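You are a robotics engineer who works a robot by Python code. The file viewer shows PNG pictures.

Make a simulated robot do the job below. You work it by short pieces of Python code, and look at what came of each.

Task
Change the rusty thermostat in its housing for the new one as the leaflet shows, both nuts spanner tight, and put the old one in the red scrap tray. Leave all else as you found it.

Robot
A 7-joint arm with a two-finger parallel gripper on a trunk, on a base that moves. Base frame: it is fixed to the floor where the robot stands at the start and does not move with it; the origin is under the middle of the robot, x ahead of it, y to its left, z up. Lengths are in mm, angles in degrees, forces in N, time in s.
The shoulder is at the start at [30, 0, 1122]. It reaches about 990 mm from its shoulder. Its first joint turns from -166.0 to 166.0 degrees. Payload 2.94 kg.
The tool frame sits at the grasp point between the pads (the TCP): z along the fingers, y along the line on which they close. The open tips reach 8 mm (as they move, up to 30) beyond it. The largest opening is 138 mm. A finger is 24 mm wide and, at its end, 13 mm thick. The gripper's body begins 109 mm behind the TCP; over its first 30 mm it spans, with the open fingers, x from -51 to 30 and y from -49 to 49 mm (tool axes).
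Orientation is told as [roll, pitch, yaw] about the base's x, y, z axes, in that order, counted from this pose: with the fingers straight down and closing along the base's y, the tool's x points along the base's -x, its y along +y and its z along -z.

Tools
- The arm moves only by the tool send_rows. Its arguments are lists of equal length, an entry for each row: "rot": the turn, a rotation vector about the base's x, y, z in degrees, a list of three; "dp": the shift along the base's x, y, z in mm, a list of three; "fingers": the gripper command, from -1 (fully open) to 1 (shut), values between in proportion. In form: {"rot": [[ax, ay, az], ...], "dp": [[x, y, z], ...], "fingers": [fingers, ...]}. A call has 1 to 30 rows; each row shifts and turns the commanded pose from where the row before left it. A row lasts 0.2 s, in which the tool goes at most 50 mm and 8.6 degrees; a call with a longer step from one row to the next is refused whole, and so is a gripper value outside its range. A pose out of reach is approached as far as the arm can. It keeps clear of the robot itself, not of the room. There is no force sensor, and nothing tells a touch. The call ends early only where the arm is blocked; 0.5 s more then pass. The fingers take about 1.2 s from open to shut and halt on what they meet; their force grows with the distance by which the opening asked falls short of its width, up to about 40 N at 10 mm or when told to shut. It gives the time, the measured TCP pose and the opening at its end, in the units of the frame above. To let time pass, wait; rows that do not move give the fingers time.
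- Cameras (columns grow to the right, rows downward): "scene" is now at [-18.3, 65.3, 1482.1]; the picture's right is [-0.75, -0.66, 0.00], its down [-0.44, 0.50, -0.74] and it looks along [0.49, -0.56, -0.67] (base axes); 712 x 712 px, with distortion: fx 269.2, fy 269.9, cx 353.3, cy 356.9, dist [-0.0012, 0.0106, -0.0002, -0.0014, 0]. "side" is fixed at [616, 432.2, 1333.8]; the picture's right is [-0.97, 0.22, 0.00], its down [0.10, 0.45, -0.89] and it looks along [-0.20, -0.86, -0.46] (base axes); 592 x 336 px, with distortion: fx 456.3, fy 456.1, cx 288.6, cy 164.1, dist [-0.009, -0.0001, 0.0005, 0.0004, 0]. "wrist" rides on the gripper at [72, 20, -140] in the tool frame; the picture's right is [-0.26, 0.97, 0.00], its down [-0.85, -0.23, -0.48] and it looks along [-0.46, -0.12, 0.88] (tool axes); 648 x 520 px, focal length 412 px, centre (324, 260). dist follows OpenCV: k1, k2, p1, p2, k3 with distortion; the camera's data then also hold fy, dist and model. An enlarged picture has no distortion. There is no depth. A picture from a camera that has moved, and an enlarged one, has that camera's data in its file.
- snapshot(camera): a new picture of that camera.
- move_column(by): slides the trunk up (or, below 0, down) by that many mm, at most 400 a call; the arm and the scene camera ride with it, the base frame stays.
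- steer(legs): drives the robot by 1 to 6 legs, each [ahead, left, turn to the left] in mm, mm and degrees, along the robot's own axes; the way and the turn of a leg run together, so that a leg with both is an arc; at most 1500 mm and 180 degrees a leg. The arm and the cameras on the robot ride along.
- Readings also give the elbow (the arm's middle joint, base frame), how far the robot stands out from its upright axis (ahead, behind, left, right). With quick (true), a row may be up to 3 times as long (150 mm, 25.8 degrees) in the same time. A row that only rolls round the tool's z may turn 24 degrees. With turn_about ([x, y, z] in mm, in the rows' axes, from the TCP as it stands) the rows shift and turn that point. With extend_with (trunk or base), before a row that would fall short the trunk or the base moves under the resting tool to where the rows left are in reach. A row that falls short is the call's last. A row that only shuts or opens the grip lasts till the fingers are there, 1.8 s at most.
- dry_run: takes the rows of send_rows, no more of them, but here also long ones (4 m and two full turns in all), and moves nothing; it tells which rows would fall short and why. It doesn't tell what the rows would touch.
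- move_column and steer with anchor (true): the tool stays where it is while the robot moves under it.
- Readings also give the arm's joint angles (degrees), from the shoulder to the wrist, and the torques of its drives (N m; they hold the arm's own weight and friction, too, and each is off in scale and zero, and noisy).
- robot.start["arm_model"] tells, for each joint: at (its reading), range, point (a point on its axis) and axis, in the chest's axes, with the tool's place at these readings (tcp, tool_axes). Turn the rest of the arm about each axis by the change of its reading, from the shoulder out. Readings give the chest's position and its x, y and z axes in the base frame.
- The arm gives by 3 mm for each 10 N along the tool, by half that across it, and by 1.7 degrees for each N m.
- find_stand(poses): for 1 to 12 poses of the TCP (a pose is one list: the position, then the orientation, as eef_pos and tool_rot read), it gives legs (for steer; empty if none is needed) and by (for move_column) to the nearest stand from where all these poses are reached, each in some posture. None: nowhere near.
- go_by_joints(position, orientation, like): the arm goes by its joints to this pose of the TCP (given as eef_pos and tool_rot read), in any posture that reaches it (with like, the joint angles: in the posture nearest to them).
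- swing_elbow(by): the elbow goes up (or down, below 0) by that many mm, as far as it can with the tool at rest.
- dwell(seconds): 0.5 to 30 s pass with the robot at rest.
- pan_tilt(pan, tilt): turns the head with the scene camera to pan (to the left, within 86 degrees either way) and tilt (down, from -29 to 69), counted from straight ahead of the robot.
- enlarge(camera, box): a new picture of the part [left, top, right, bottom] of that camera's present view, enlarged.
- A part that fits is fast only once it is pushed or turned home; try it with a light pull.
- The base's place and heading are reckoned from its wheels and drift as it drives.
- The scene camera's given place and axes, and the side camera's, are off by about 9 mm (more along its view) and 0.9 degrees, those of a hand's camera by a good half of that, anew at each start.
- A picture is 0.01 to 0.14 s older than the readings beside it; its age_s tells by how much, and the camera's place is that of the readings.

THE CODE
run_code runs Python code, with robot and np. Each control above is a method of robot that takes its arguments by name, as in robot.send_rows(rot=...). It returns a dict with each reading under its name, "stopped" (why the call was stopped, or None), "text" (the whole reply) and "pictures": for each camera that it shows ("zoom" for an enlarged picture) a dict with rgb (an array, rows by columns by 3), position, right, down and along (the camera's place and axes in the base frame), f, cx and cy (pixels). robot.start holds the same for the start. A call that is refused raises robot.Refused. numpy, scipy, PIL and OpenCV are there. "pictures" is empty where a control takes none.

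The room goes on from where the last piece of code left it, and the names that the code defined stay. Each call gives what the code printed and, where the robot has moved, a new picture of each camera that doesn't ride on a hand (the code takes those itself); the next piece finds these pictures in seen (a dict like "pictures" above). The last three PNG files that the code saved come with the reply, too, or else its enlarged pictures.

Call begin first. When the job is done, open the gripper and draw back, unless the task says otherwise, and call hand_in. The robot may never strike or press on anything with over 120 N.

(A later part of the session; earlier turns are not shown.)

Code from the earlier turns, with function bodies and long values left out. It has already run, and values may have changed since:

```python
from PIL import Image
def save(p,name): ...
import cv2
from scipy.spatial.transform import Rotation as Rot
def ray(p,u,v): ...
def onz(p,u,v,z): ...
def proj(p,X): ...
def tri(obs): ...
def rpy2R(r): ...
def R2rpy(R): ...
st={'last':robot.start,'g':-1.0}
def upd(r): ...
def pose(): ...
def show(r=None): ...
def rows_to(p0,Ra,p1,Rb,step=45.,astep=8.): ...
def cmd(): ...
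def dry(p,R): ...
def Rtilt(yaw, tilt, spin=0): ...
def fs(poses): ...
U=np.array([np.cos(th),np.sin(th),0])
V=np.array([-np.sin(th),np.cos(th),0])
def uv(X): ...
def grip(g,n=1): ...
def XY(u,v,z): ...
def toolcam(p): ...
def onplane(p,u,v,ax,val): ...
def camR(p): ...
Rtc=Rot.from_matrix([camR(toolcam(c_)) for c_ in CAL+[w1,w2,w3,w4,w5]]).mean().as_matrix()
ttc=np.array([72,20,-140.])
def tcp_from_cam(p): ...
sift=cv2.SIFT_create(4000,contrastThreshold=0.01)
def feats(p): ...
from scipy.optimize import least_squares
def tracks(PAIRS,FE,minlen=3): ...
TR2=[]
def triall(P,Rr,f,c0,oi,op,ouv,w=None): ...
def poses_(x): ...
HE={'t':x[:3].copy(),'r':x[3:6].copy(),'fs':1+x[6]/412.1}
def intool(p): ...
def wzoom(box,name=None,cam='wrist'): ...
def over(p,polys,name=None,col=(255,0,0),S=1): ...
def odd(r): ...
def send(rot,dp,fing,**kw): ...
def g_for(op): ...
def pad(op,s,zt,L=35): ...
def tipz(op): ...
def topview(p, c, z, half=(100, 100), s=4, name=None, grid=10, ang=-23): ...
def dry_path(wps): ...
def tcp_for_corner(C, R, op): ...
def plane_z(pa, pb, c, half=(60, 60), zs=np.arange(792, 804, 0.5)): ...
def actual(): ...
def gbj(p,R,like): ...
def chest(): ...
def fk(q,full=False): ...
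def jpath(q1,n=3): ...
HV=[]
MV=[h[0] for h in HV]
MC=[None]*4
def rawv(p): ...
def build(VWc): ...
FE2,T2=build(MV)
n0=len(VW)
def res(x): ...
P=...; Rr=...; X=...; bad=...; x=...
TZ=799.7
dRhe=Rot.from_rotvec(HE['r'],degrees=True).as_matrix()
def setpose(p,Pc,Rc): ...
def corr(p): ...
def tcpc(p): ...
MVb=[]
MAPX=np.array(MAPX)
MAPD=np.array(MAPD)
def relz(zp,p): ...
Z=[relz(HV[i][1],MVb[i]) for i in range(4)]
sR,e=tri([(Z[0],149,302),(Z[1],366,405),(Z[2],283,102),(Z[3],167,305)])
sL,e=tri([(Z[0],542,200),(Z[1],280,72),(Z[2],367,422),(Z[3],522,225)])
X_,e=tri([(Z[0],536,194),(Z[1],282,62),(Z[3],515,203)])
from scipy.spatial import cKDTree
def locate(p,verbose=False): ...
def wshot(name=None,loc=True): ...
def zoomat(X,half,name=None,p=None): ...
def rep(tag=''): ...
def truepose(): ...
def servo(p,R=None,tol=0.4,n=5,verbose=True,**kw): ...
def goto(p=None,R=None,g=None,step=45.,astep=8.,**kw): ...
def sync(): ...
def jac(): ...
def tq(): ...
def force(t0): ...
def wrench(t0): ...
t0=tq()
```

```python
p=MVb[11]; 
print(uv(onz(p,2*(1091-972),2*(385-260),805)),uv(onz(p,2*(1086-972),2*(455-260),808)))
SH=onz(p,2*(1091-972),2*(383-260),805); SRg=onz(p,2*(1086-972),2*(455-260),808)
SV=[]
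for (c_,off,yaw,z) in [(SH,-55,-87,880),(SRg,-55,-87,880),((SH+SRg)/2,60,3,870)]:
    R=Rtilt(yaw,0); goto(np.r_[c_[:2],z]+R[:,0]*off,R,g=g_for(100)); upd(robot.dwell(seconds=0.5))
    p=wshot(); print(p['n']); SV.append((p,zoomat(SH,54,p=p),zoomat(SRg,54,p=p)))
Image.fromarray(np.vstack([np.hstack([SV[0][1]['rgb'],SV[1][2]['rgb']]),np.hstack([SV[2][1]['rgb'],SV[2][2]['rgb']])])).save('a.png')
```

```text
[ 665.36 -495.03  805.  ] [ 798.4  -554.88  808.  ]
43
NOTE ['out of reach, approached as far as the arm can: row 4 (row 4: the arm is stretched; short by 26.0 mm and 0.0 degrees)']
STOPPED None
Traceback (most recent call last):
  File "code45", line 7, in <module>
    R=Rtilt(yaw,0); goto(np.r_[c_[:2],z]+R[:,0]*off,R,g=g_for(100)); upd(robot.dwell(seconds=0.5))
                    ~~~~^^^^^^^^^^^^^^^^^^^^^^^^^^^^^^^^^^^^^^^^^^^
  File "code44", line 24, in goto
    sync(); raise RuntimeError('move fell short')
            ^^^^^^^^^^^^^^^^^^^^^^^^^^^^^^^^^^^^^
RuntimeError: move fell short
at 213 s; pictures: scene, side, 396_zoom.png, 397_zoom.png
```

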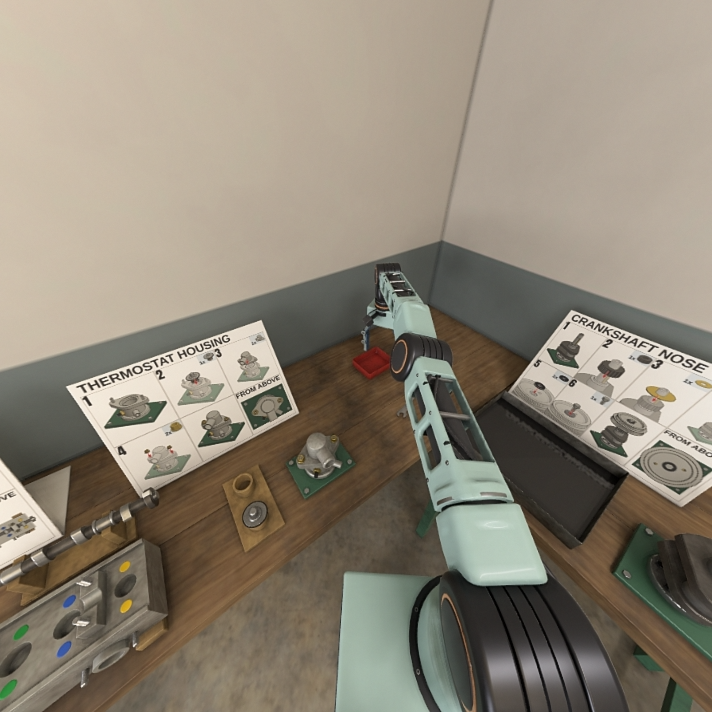

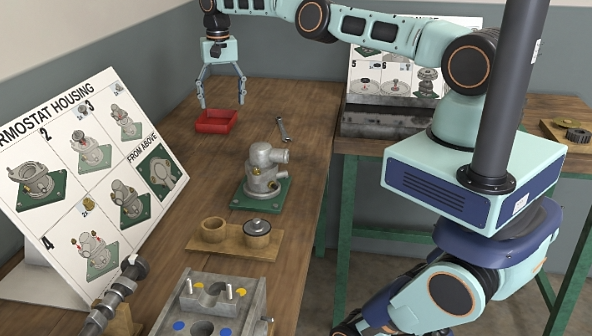

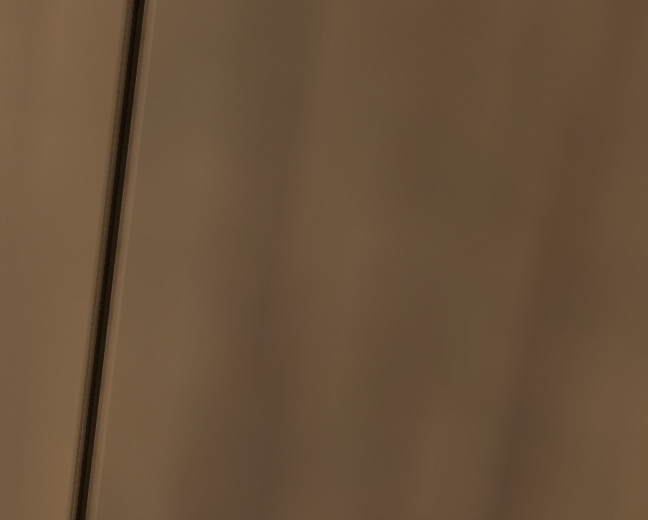

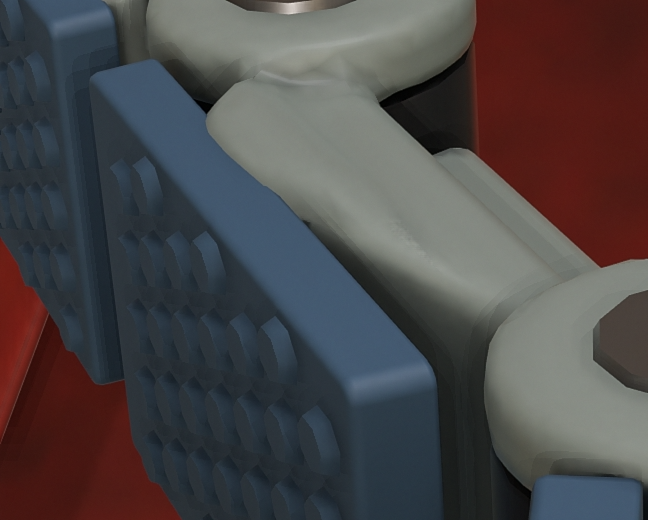

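```python
p=MVb[12]
SH=onz(p,2*(1091-972),2*(383-260),805); SRg=onz(p,2*(1086-972),2*(455-260),808); print(uv(SH),uv(SRg))
assert abs(uv(SH)[0]-590)<25 and abs(uv(SRg)[1]+650)<25
goto(cmd()[0]+[0,0,30]-60*U+40*V)
SV=[]
for (c_,off,yaw,z) in [(SH,-55,-87,880),(SRg,-45,-87,880),((SH+SRg)/2,60,3,870)]:
    R=Rtilt(yaw,0); goto(np.r_[c_[:2],z]+R[:,0]*off,R,g=g_for(100)); upd(robot.dwell(seconds=0.5))
    p=wshot(); print(p['n']); SV.append((p,zoomat(SH,54,p=p),zoomat(SRg,54,p=p)))
Image.fromarray(np.vstack([np.hstack([SV[0][1]['rgb'],SV[1][2]['rgb']]),np.hstack([SV[2][1]['rgb'],SV[2][2]['rgb']])])).save('a.png')
```

```text
[ 591.6  -502.09  805.  ] [ 639.67 -643.37  808.  ]
54
0
42
at 220 s; pictures: scene, side, a.png
```

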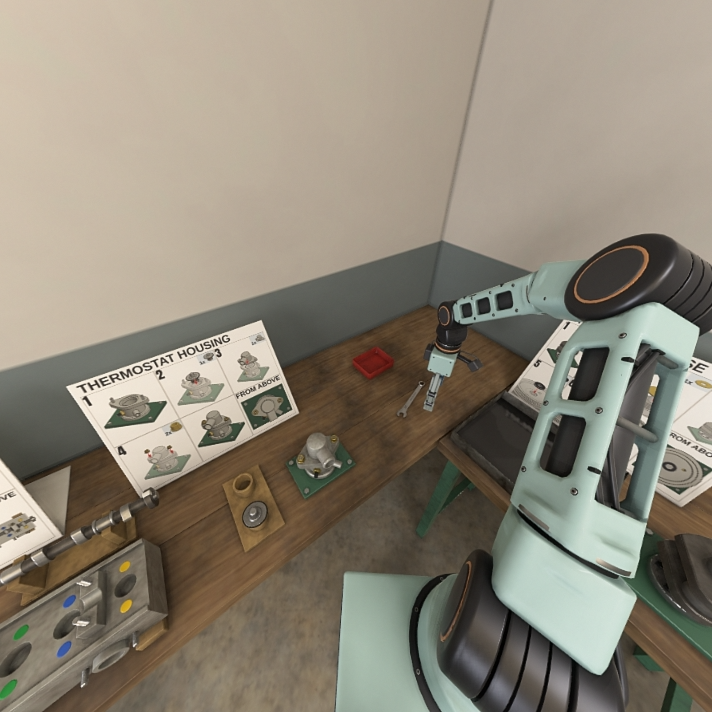

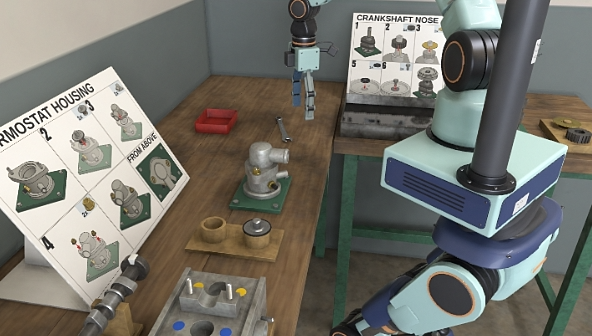

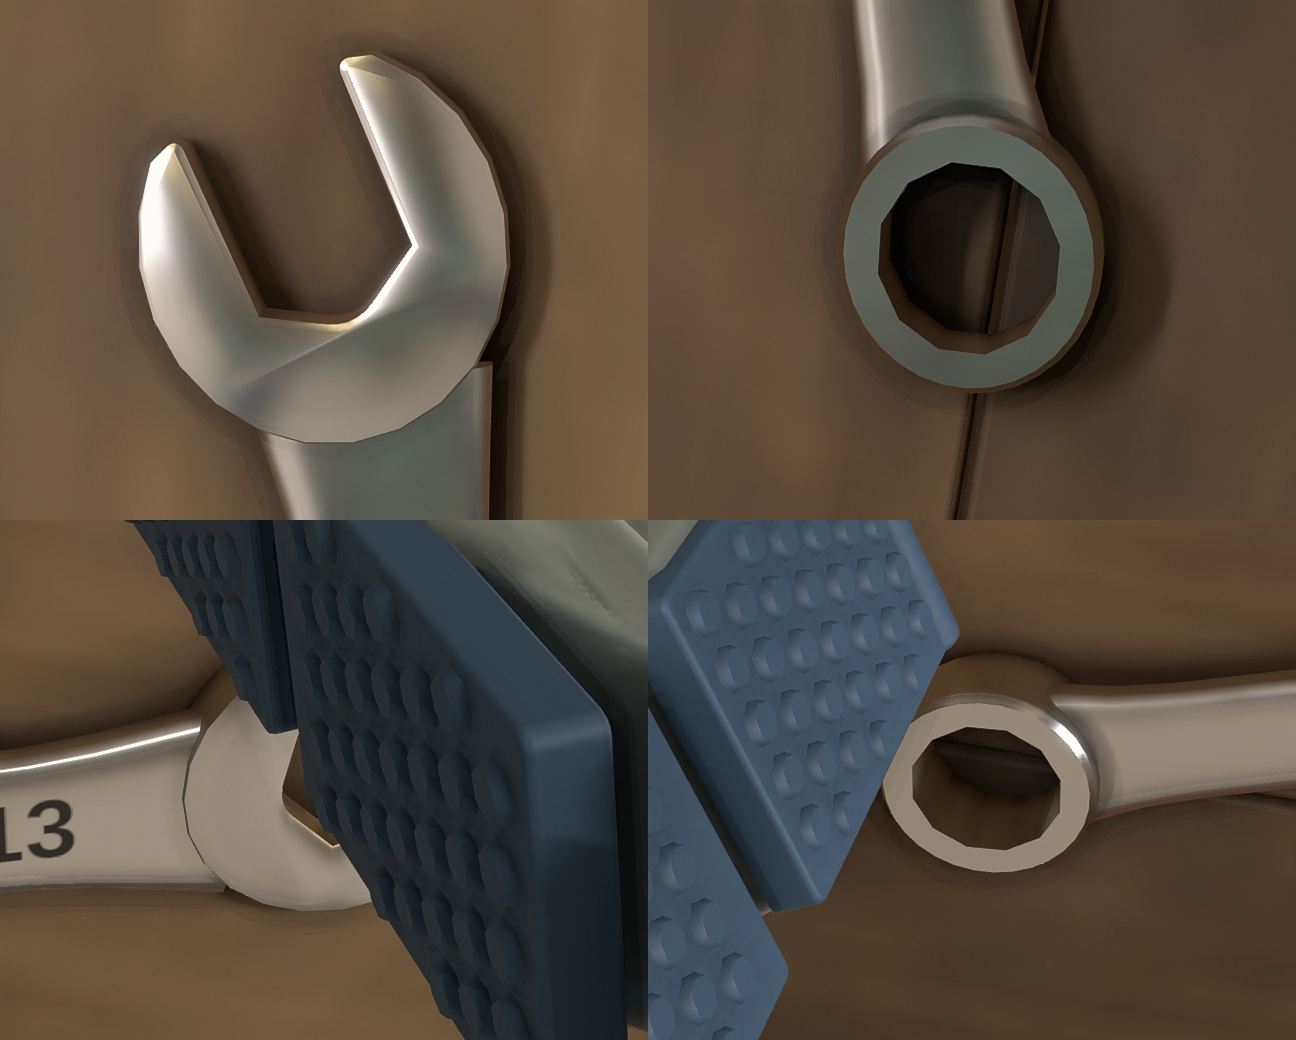

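```python
za=SV[0][1]; zb=SV[2][1]
X_,e=tri([(za,413,245),(zb,336,327)]); print('corner',uv(X_),e)
X_,e=tri([(za,261,317),(zb,283,288)]); print('corner2',uv(X_),e)
X_,e=tri([(SV[1][2],321,257),(SV[2][2],338,268)]); print('ringtop',uv(X_),e)
zt=806.5
A1,A2,B1,B2=[onz(za,u,v,zt) for u,v in [(341,70),(413,245),(181,148),(263,316)]]
dj=(A1-A2)/np.linalg.norm(A1-A2)+(B1-B2)/np.linalg.norm(B1-B2); dj/=np.linalg.norm(dj); nj=np.cross([0,0,1],dj)
print('gap',(A1-B1)@nj,(A2-B2)@nj,'len',np.linalg.norm(A1-A2),np.linalg.norm(B1-B2),'dir',np.degrees(np.arctan2(dj[1],dj[0])))
crotch=onz(za,345,323,zt); mid=(A2+B2)/2; print('crotch behind corners',(mid-crotch)@dj)
ringc=onz(SV[1][2],321,257,809.5); Jc=mid+dj*3.9
ds=(Jc-ringc); ds[2]=0; print('jaw centre',uv(Jc),'ring',uv(ringc),'len',np.linalg.norm(ds),'shank dir',np.degrees(np.arctan2(ds[1],ds[0])))
topview(SV[0][0],(Jc+ringc)/2,805.5,(100,25),6,'a.png',ang=np.degrees(np.arctan2(ds[1],ds[0]))-90);
```

```text
corner [ 598.03 -499.43  805.8 ] [0.2, 0.2]
corner2 [ 589.25 -507.73  812.62] [2.37, 2.37]
ringtop [ 639.06 -642.47  809.41] [0.3, 0.3]
gap -13.79689006026661 -13.261870146001296 len 13.570771152830233 13.617929130498268 dir 101.45015770848146
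crotch behind corners 3.102818201640028
jaw centre [ 590.49 -499.97  806.5 ] ring [ 639.06 -642.76  809.5 ] len 150.8255469914854 shank dir 85.78663256283986
at 220 s; pictures: a.png
```

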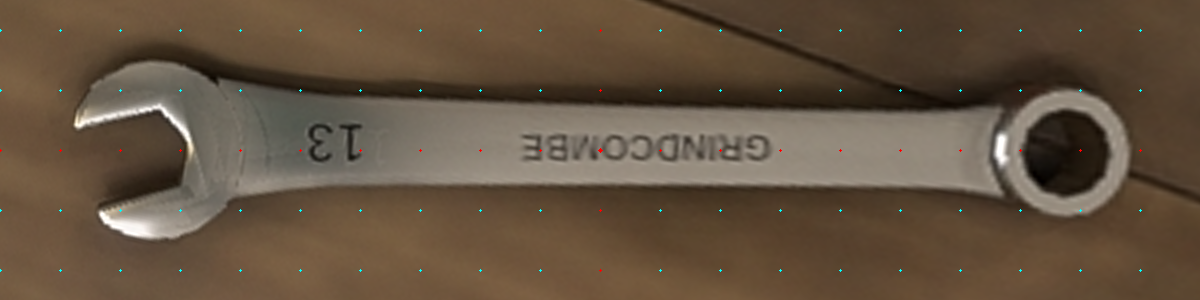

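```python
dsu=ds/np.linalg.norm(ds); yaw_s=np.degrees(np.arctan2(dsu[1],dsu[0]))
G=Jc-115*dsu+np.cross([0,0,1],dsu)*(-0.3); Rs=Rtilt(yaw_s,0)
print(uv(G),dry(np.r_[G[:2],TZ+70],Rs))
goto(np.r_[G[:2],TZ+70],Rs,g=g_for(30)); show()
servo(np.r_[G[:2],TZ+42],Rs); p=st['w']
over(p,[np.array([np.r_[Jc[:2],805.8]]),np.array([np.r_[ringc[:2],809.4]]),np.array([np.r_[G[:2],805.8]])],'a.png',S=2);
```

```text
[ 627.81 -608.75  806.5 ] every row is in reach
t 223.0 pos [339.9, -806.5, 870.1] rot [0.0, -0.3, 85.8] open 30.2 q [33.3, 60.7, 51.8, 80.1, -49.8, 63.5, -121.9] stop None
servo 0 n 0 err [ 1.71 -0.87  2.48] [ 0.03 -0.09 -0.09]
at 224 s; pictures: scene, side, a.png
```

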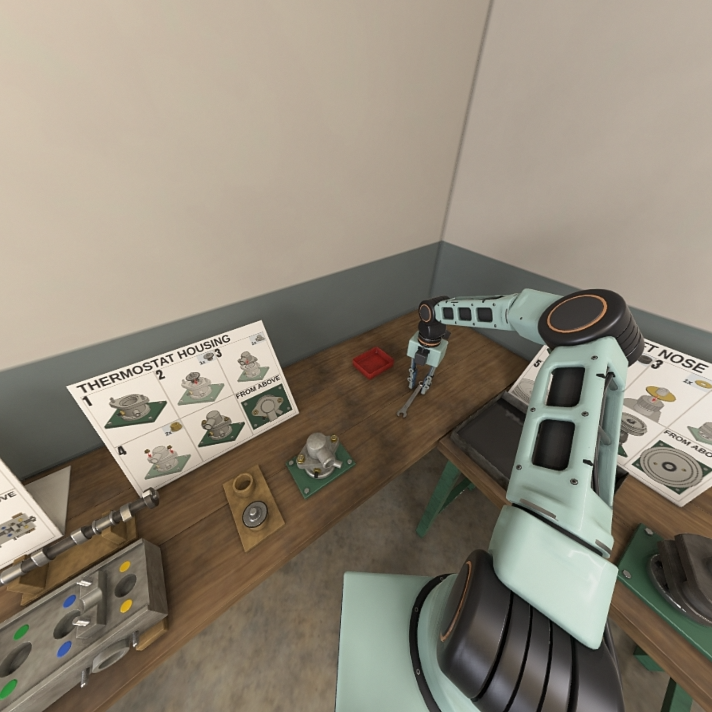

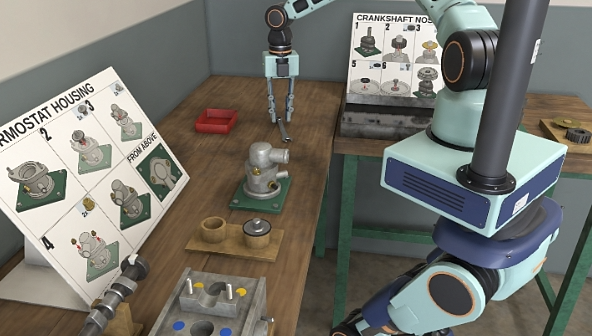

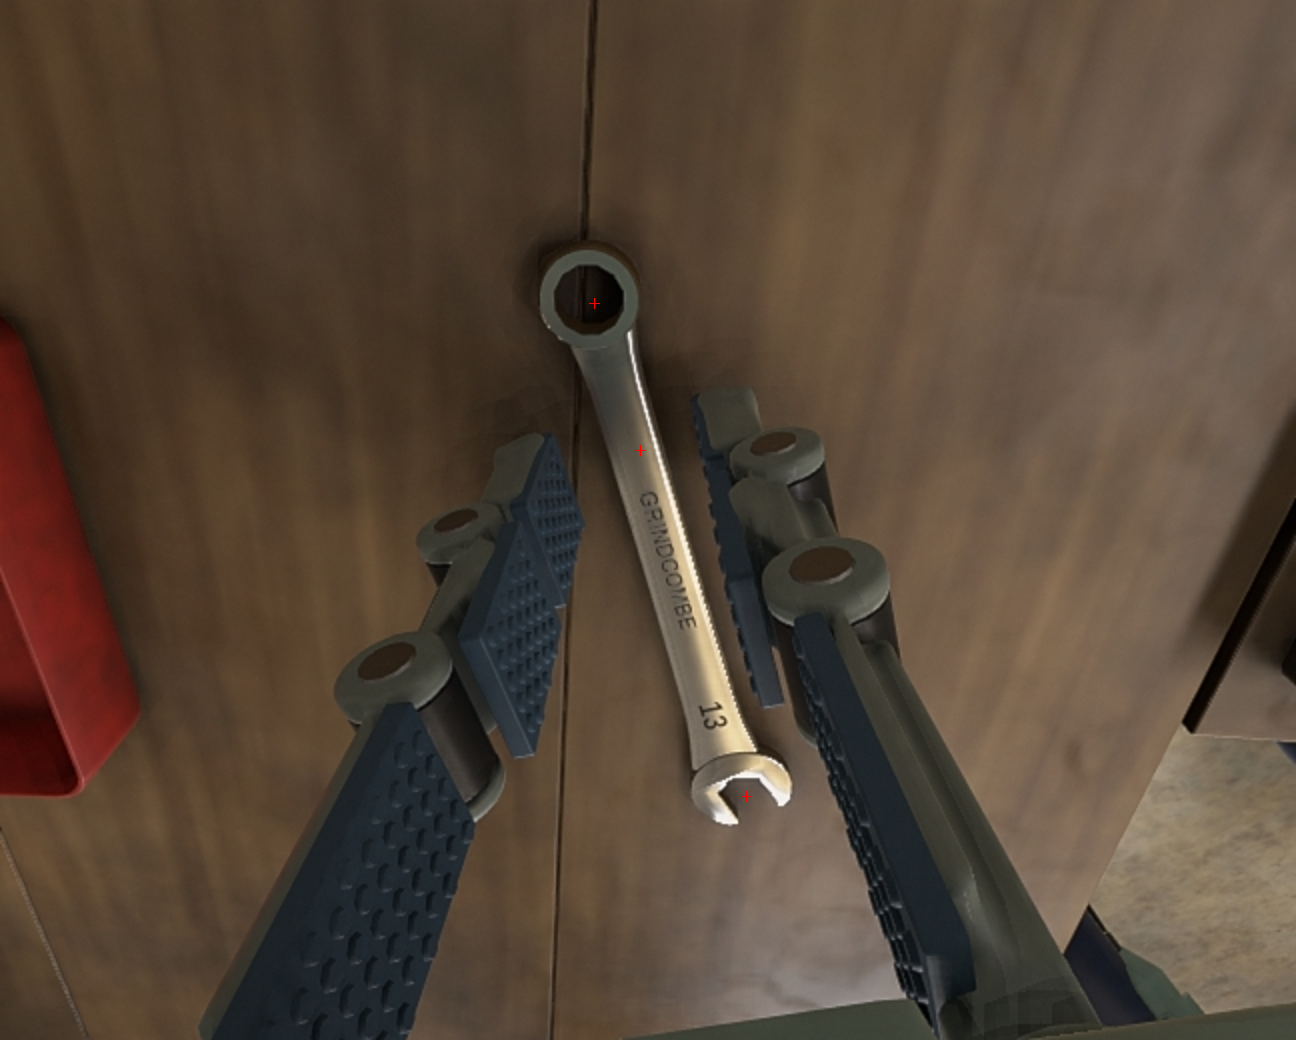

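```python
def px(u,v,S=2): return (u+0.5)/S-0.5,(v+0.5)/S-0.5
t,Rt=p['T']
rc=onz(p,*px(589,296),809.4); jc=onz(p,*px(741,791),805.8); m_=onz(p,*px(664,560),805.5)
print([Rt.T@(a-t) for a in (rc,jc,m_)])
yoff=np.interp(0,[ (Rt.T@(jc-t))[0],(Rt.T@(rc-t))[0]],[(Rt.T@(jc-t))[1],(Rt.T@(rc-t))[1]]); print(yoff)
goto(cmd()[0]+Rt[:,1]*yoff,g=g_for(22)); upd(robot.dwell(seconds=0.5))
def touch_down(maxd,step=1.0,thr=2.5,verbose=True):
    t0=tq(); 
    for k in range(int(round(maxd/step))):
        goto(cmd()[0]-[0,0,step]); f=force(t0)
        if verbose: print(round(cmd()[0][2],1),round(pose()[0][2],1),f,end=' | ')
        if f[2]<-thr: print(); return f
    print(); return None
goto(cmd()[0]-[0,0,9],step=3)
f=touch_down(10); print(f)
goto(cmd()[0]+[0,0,-f[2]/3+0.6])
for o in (17,13,9): r=grip(g_for(o)); print(r['opening'],end=' ')
r=grip(1); upd(robot.dwell(seconds=0.5)); show()
pg=wshot('a.png'); print(pg['T'][0])
```

```text
[array([36.37,  0.92, 34.75]), array([-113.67,    0.77,   38.46]), array([-31.47,  -0.91,  38.7 ])]
0.8848937650723611
831.7 832.5 [-0.1  -0.05  0.3 ] | 830.7 832.2 [ 0.13 -0.03 -0.05] | 829.7 832.2 [-0.24  0.32  0.85] | 828.7 831.2 [ 0.06 -0.16 -0.07] | 827.7 828.8 [-0.03  0.17  0.54] | 826.7 829.2 [ 0.79 -0.44 -1.69] | 825.7 829.2 [ 0.86 -0.39 -4.44] | 
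[ 0.86 -0.39 -4.44]
17.1 13.2 13.2 t 232.2 pos [338.2, -804.1, 829.1] rot [0.0, -0.1, 85.9] open 12.8 q [32.6, 64.5, 50.1, 80.1, -52.8, 60.3, -120.3] stop None
[ 339.96 -807.2   828.44]
at 232 s; pictures: scene, side, a.png
```

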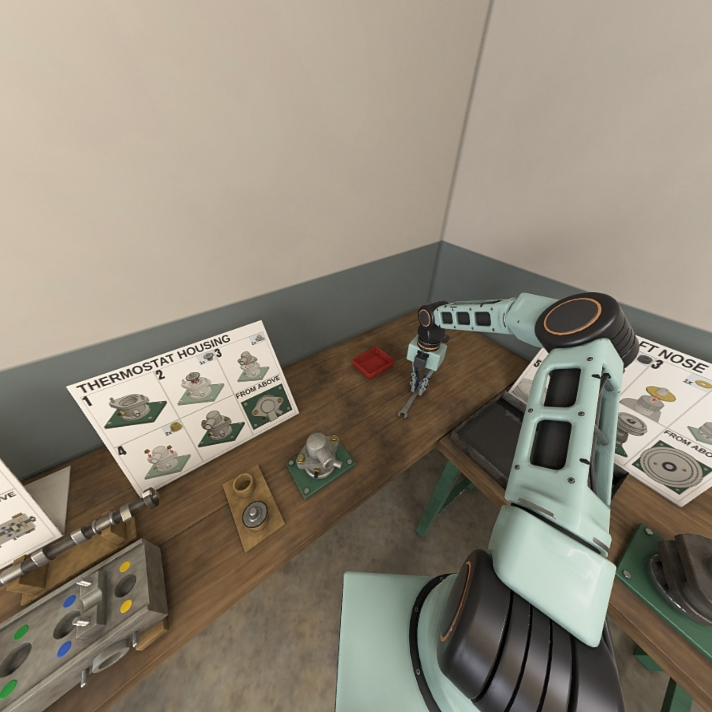

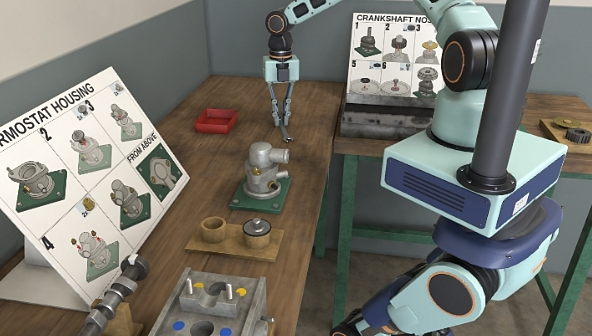

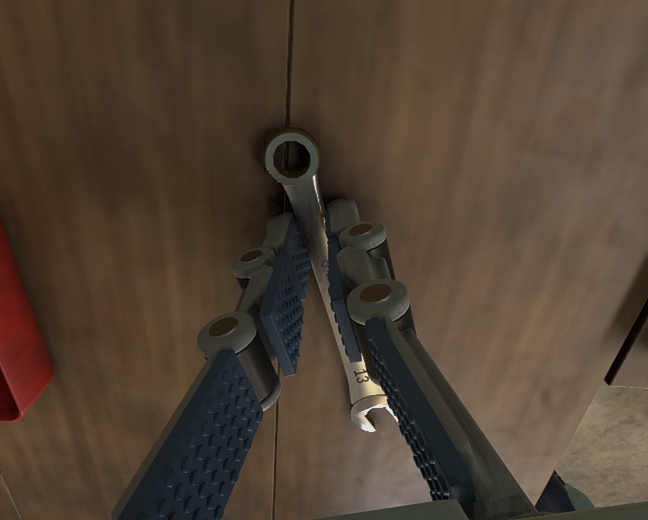

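```python
JB=[322,367,430,453]; RB=[238,112,346,198]
def handviews():
    a_=wzoom(JB); b_=wzoom(RB); return intool(a_),intool(b_)
def intool(p):
    t,R=p['T']; q=dict(p); q['position']=R.T@(p['position']-t)
    for k in ('right','down','along'): q[k]=R.T@p[k]
    return q
j0,r0=handviews()
goto(cmd()[0]+[0,0,30],step=6); j1,r1=handviews()
upd(robot.dwell(seconds=5)); j2,r2=handviews(); show()
Image.fromarray(np.vstack([np.hstack([j0['rgb'],j2['rgb']]),np.hstack([r0['rgb'],r2['rgb']])])).save('a.png')
```

```text
t 238.6 pos [339.0, -806.6, 859.9] rot [0.0, -0.1, 85.8] open 12.8 q [33.2, 61.8, 51.5, 80.2, -50.9, 62.6, -121.2] stop None
at 239 s; pictures: scene, side, a.png
```

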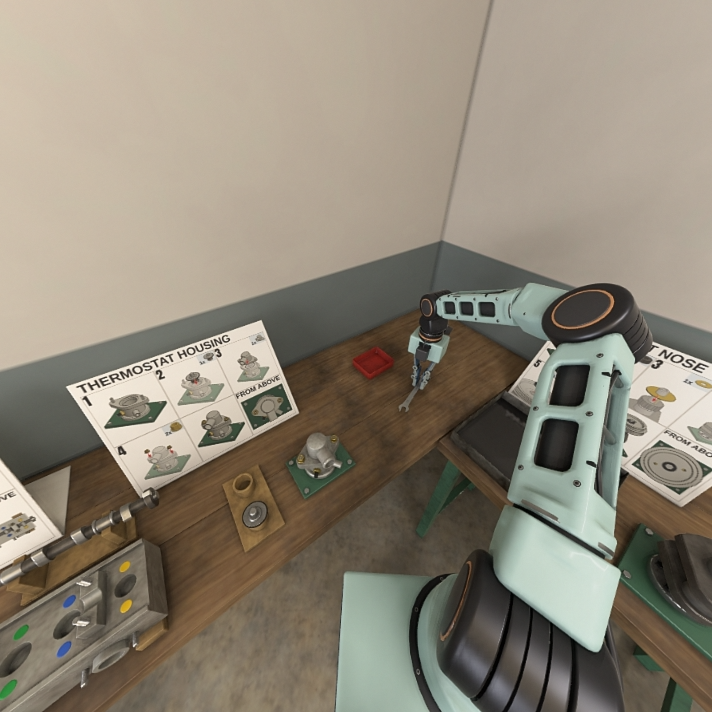

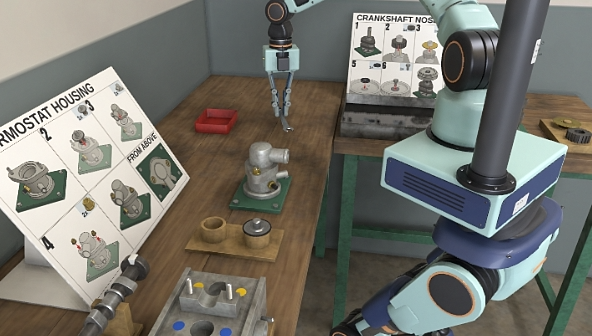

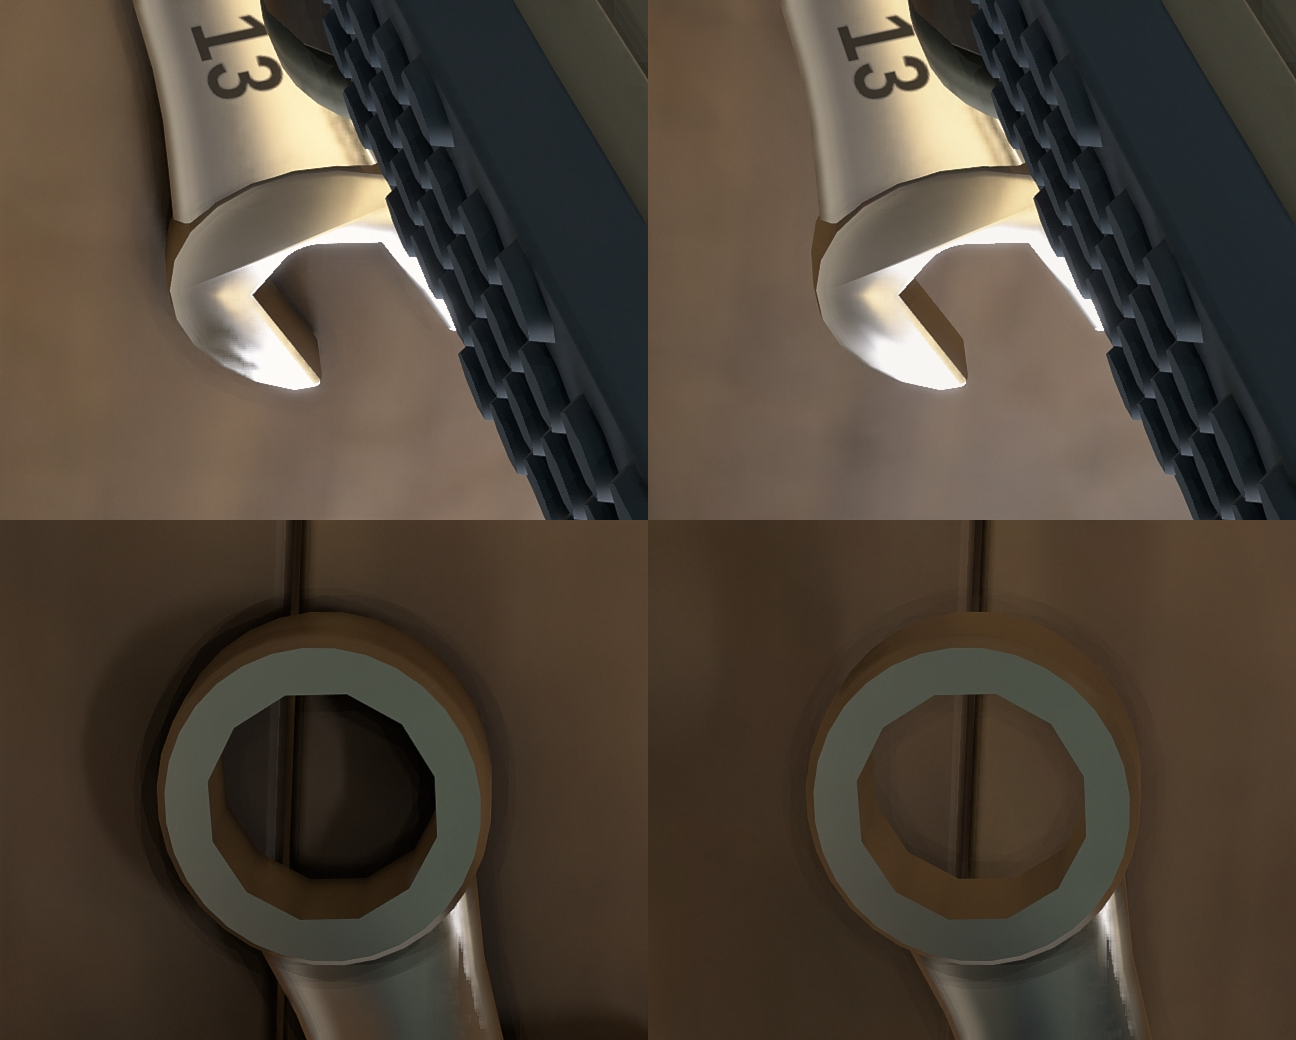

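```python
def jaw_in_hand(j,cl,cr,tl,zt):
    a_=onplane(j,*cl,2,zt); b_=onplane(j,*cr,2,zt); c_=onplane(j,*tl,2,zt)
    d1=(c_-a_)/np.linalg.norm(c_-a_); n_=(b_-a_)/np.linalg.norm(b_-a_); d2=np.array([-n_[1],n_[0],0]); d2*=np.sign(d2@d1)
    print('gap',np.linalg.norm(b_-a_),'side',np.linalg.norm(c_-a_),'ang',np.degrees(np.arctan2(d1[1],-d1[0])),np.degrees(np.arctan2(d2[1],-d2[0])))
    d=(d1+d2)/np.linalg.norm(d1+d2); return (a_+b_)/2+d*3.9,d
Jt,Dt=jaw_in_hand(j2,(254,295),(381,243),(318,381),23.3); rt=onplane(r2,323,287,2,19.9)
print(Jt,Dt,rt,np.linalg.norm((Jt-rt)[:2]), np.degrees(np.arctan2((Jt-rt)[1],-(Jt-rt)[0])))
# hex angles of the nuts
def hexfit(zp,c,z):
    im=topview(zp,c,z,(12,12),20,grid=0); return im
Image.fromarray(np.vstack([np.hstack([topview(Z[i],s_,888.2,(12,12),15,grid=4) for i in range(4)]) for s_ in (sL,sR)])).save('a.png')
print(np.degrees(np.arctan2(*(uv(sL-sR)[[1,0]]))))
```

```text
gap 13.165078510208373 side 13.306399503851686 ang 14.390989907425988 16.064124568667722
[-114.19    3.65   23.3 ] [-0.96  0.26  0.  ] [35.39  0.74 19.9 ] 149.61250690650456 1.1148657710065588
88.79781002842854
at 239 s; pictures: a.png
```

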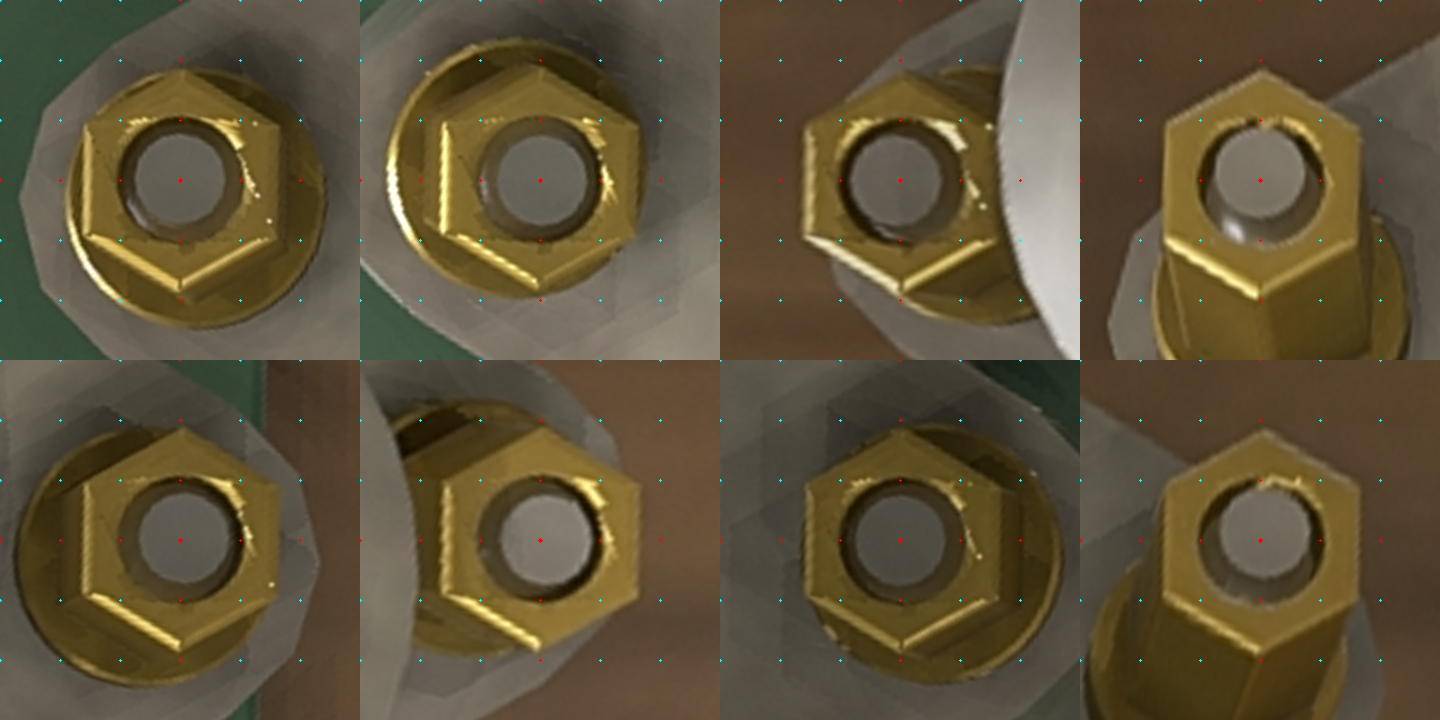

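```python
Jt,Dt=jaw_in_hand(j2,(254,295),(381,243),(318,381),24.0)
SPN=dict(J=Jt.copy(),ang=15.2,zc=27.0)
def dirv(a): a=np.radians(a); return np.cos(a)*U+np.sin(a)*V
def sp_pose(N,a,b,zj):
    R=Rtilt(a-23-SPN['ang'],0); J=R@SPN['J']; p=np.array(N)-b*dirv(a)-J; p[2]=zj+SPN['zc']; return p,R
def hexpts(N,a,z,af=13.):
    return np.array([np.r_[(np.array(N)+af/np.sqrt(3)*dirv(a+60*k))[:2],z] for k in range(7)])
def jawpts(T,z=None):
    t,R=T; a=np.radians(SPN['ang']); d=np.array([-np.cos(a),np.sin(a),0]); n_=np.array([np.sin(a),np.cos(a),0]); J=SPN['J'].copy()
    if z is not None: J[2]=z
    return np.array([t+R@(J+d*x_+n_*y_) for x_,y_ in [(9.7,6.7),(-3.9,6.7),(-7.3,0),(-3.9,-6.7),(9.7,-6.7)]])
ZJ=883.9
goto(cmd()[0]*[1,1,0]+[0,0,970])
p_,R_=sp_pose(sR,58.8,24,ZJ); print(uv(p_),dry(p_+[0,0,50],R_))
goto(p_+[0,0,55],R_); show()
servo(p_+[0,0,15],R_)
def look(N,a,name='a.png',ztop=888.2):
    p=wshot(); z=setpose(wzoom(JB),p['position'],camR(p))
    A=over(z,[hexpts(N,a,ztop),jawpts(p['T'])]); 
    sd=robot.enlarge(camera='side',box=[215,140,314,196])['pictures']['zoom']['rgb']
    H=np.zeros((520,648*2,3),np.uint8); H[:,:648]=A; H[:sd.shape[0],648:648+sd.shape[1]]=sd
    if name: Image.fromarray(H).save(name)
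    return p,z
look(sR,-1.2); wshot('b.png');
```

```text
gap 13.222568884162582 side 13.364507010226804 ang 14.390989907425988 16.064124568667605
[ 508.9  -367.07  910.9 ] every row is in reach
t 241.9 pos [324.7, -537.8, 968.3] rot [0.0, 0.2, 20.5] open 12.8 q [41.0, 15.5, 59.6, 128.9, -19.4, 44.8, -51.4] stop None
servo 5 n 142 err [ 0.36 -0.29 -0.2 ] [-0.01  0.04 -0.22]
at 245 s; pictures: scene, side, a.png, b.png
```

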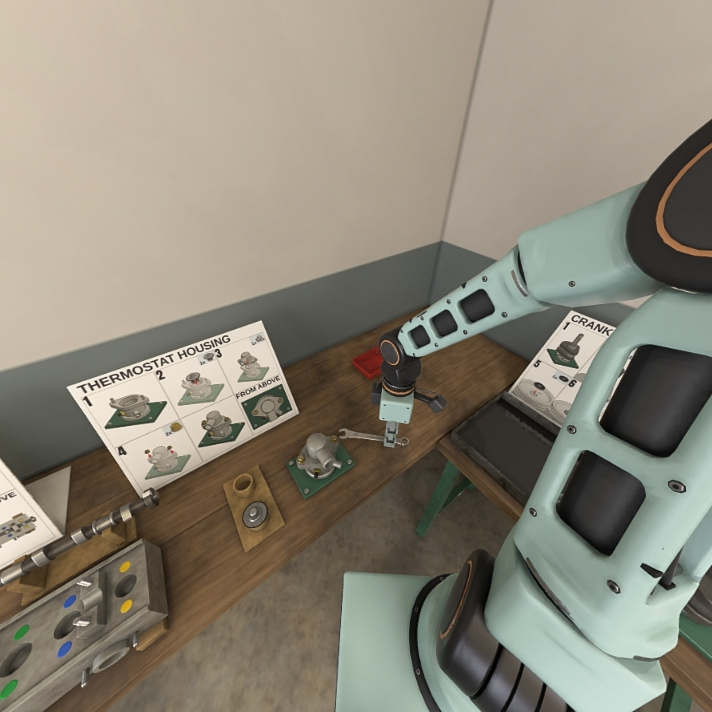

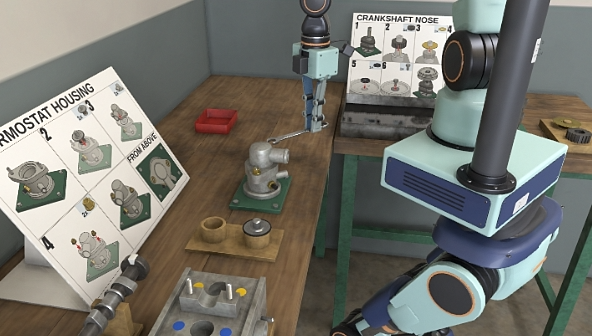

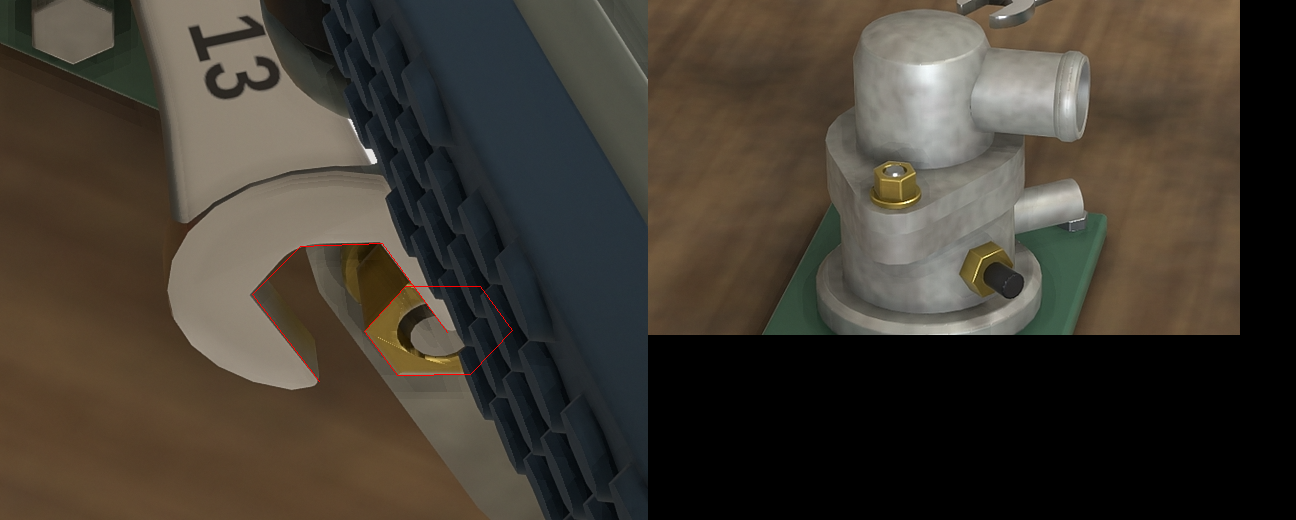

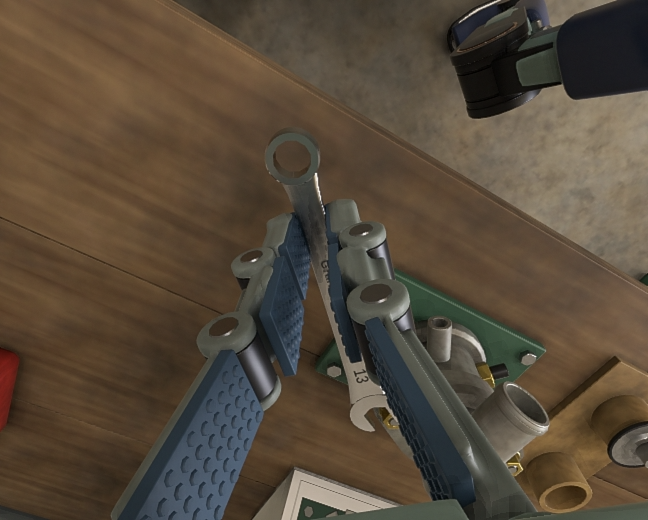

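```python
def jaw_err(N,a,T):
    t,R=T; J=t+R@SPN['J']; d=J-N; zc=(t+R@np.r_[SPN['J'][:2],SPN['zc']])[2]
    aa=np.degrees(np.arctan2((-R[:,0])@V,(-R[:,0])@U))+SPN['ang']
    return np.array([-d@dirv(a),d@dirv(a+90),zc,(aa-a+180)%360-180])
def slide_in(N,a,zj,bs=(16,13,11,9,7,5,3,1.5,0.3),fmax=9):
    t0=tq()
    for b in bs:
        p_,R_=sp_pose(N,a,b,zj); goto(p_,R_); T=truepose(); e=jaw_err(N,a,T); f=force(t0)
        print(b,'n',st['w']['n'],e,'F along,lat,z',np.array([f[:2]@uv(dirv(a))[:2],f[:2]@uv(dirv(a+90))[:2],f[2]]))
        if np.linalg.norm(f)>fmax: return False
        if b>10 and st['w']['n']>0:
            st['cmd']=(st['cmd'][0]+0.7*e[1]*dirv(a+90)+[0,0,0.5*(e[2]-zj)],st['cmd'][1])
    return True
p_,R_=sp_pose(sR,58.8,20,ZJ); servo(p_,R_,step=5,tol=0.3)
print(jaw_err(sR,58.8,st['w']['T']))
ok=slide_in(sR,58.8,ZJ); print(ok)
look(sR,-1.2);
```

```text
servo 2 n 109 err [ 0.01 -0.07 -0.17] [-0.08  0.03  0.28]
[ 19.96   0.49 883.6    0.28]
16 n 131 [ 15.37   1.11 883.36   0.24] F along,lat,z [-0.02  0.2   0.9 ]
13 n 133 [ 13.39   0.36 884.12   0.16] F along,lat,z [0.2  0.67 0.96]
11 n 125 [ 11.11   0.46 883.99   0.24] F along,lat,z [-0.22  0.25  1.26]
9 n 120 [  9.11   0.32 883.53   0.34] F along,lat,z [-0.25  0.11  0.7 ]
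7 n 120 [  7.09   0.07 883.54   0.33] F along,lat,z [-0.03  0.11  0.18]
5 n 145 [  4.98   0.19 884.32   0.24] F along,lat,z [-0.25 -0.06  1.2 ]
3 n 134 [  3.08   0.07 884.28   0.1 ] F along,lat,z [ 1.09 -1.12  0.66]
1.5 n 132 [  1.33   0.18 884.55  -0.01] F along,lat,z [ 0.6  -1.21  0.18]
0.3 n 136 [  1.36   0.21 884.44   0.02] F along,lat,z [ 2.43 -2.07 -0.81]
True
at 252 s; pictures: scene, side, a.png
```

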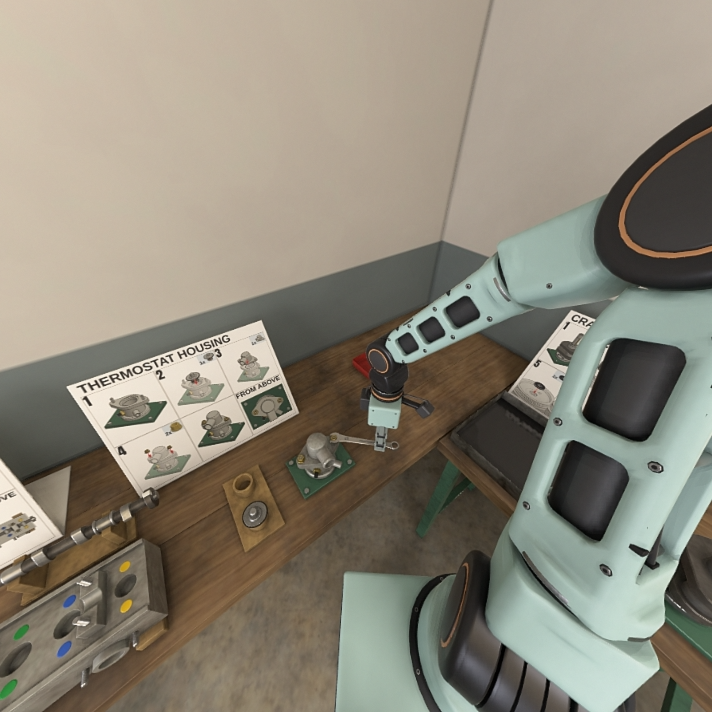

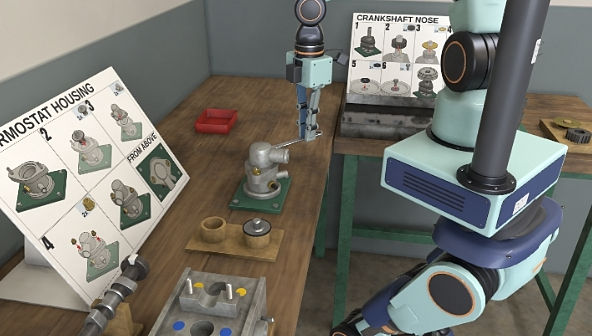

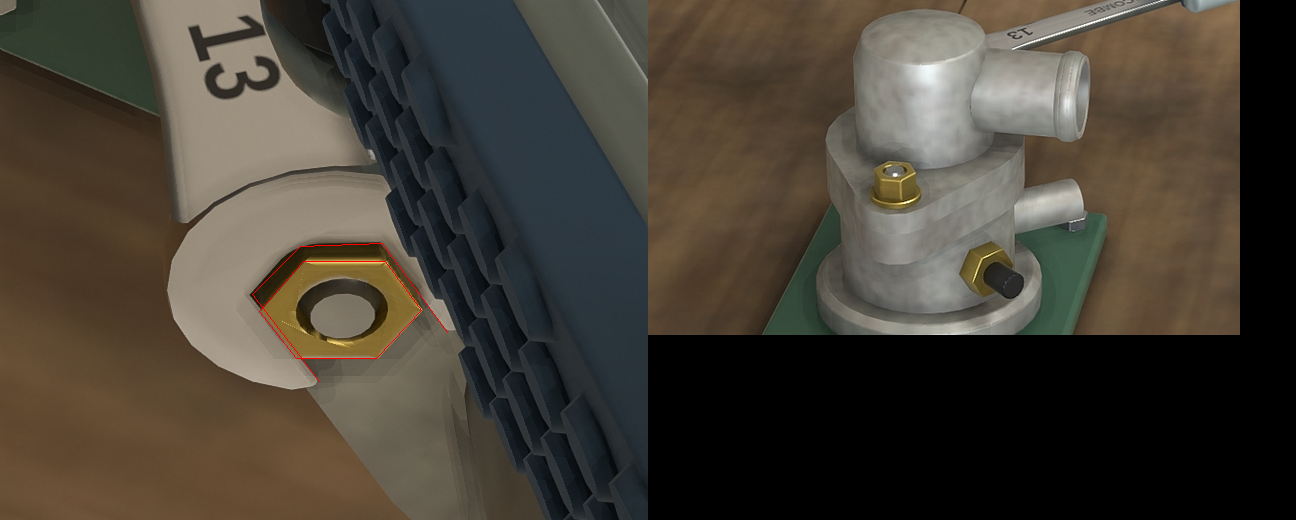

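```python
B0=1.2
def nut_torque(t0,N):
    w_=wrench(t0); P_=fk(st['last']['joint angles'])[0]; r_=uv(P_-N)/1000
    return r_[0]*w_[1]-r_[1]*w_[0]+w_[5], w_
def turn(N,a0,steps,zj,t0,mmax=5.0,fmax=45,pitch=0.0):
    a=a0; log=[]
    for da in steps:
        a+=da; zj+=pitch*da/360
        p_,R_=sp_pose(N,a,B0,zj); goto(p_,R_,step=4,astep=2); T=truepose(); e=jaw_err(N,a,T); M,w_=nut_torque(t0,N)
        print('a %.1f n %d'%(a,st['w']['n']),e,'M %.2f'%M,'F',np.array([w_[:2]@uv(dirv(a))[:2],w_[:2]@uv(dirv(a+90))[:2],w_[2]]),'Mz %.2f'%w_[5],st['last']['opening'])
        if abs(M)>mmax or np.linalg.norm(w_[:3])>fmax: break
    return a
p_,R_=sp_pose(sR,58.8,B0,ZJ); goto(p_,R_); upd(robot.dwell(seconds=0.5)); T0=tq(); print(T0)
a=turn(sR,58.8,[2]*6,ZJ,T0,mmax=3)
look(sR,-1.2);
```

```text
[-0.1  -9.3   2.85 -4.67 -0.03 -0.34  0.16]
a 60.8 n 136 [  1.2    0.23 884.4    0.16] M -0.17 F [-0.14  0.49  1.87] Mz -0.12 12.8
a 62.8 n 122 [  1.25   0.15 884.17  -0.01] M 0.05 F [-1.9   0.84  3.46] Mz 0.09 12.8
a 64.8 n 114 [  1.3    0.07 884.05   0.29] M -0.01 F [-1.26 -0.1   3.16] Mz -0.05 12.8
a 66.8 n 126 [  1.39  -0.02 884.03   0.11] M 0.21 F [-0.58 -3.08  1.27] Mz -0.16 12.8
a 68.8 n 114 [  1.28   0.   884.07   0.15] M 0.14 F [-1.28 -1.2   3.65] Mz -0.03 12.8
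a 70.8 n 108 [  1.44   0.03 884.13   0.33] M -0.33 F [-0.24  2.2   5.65] Mz -0.09 12.8
at 258 s; pictures: scene, side, a.png
```

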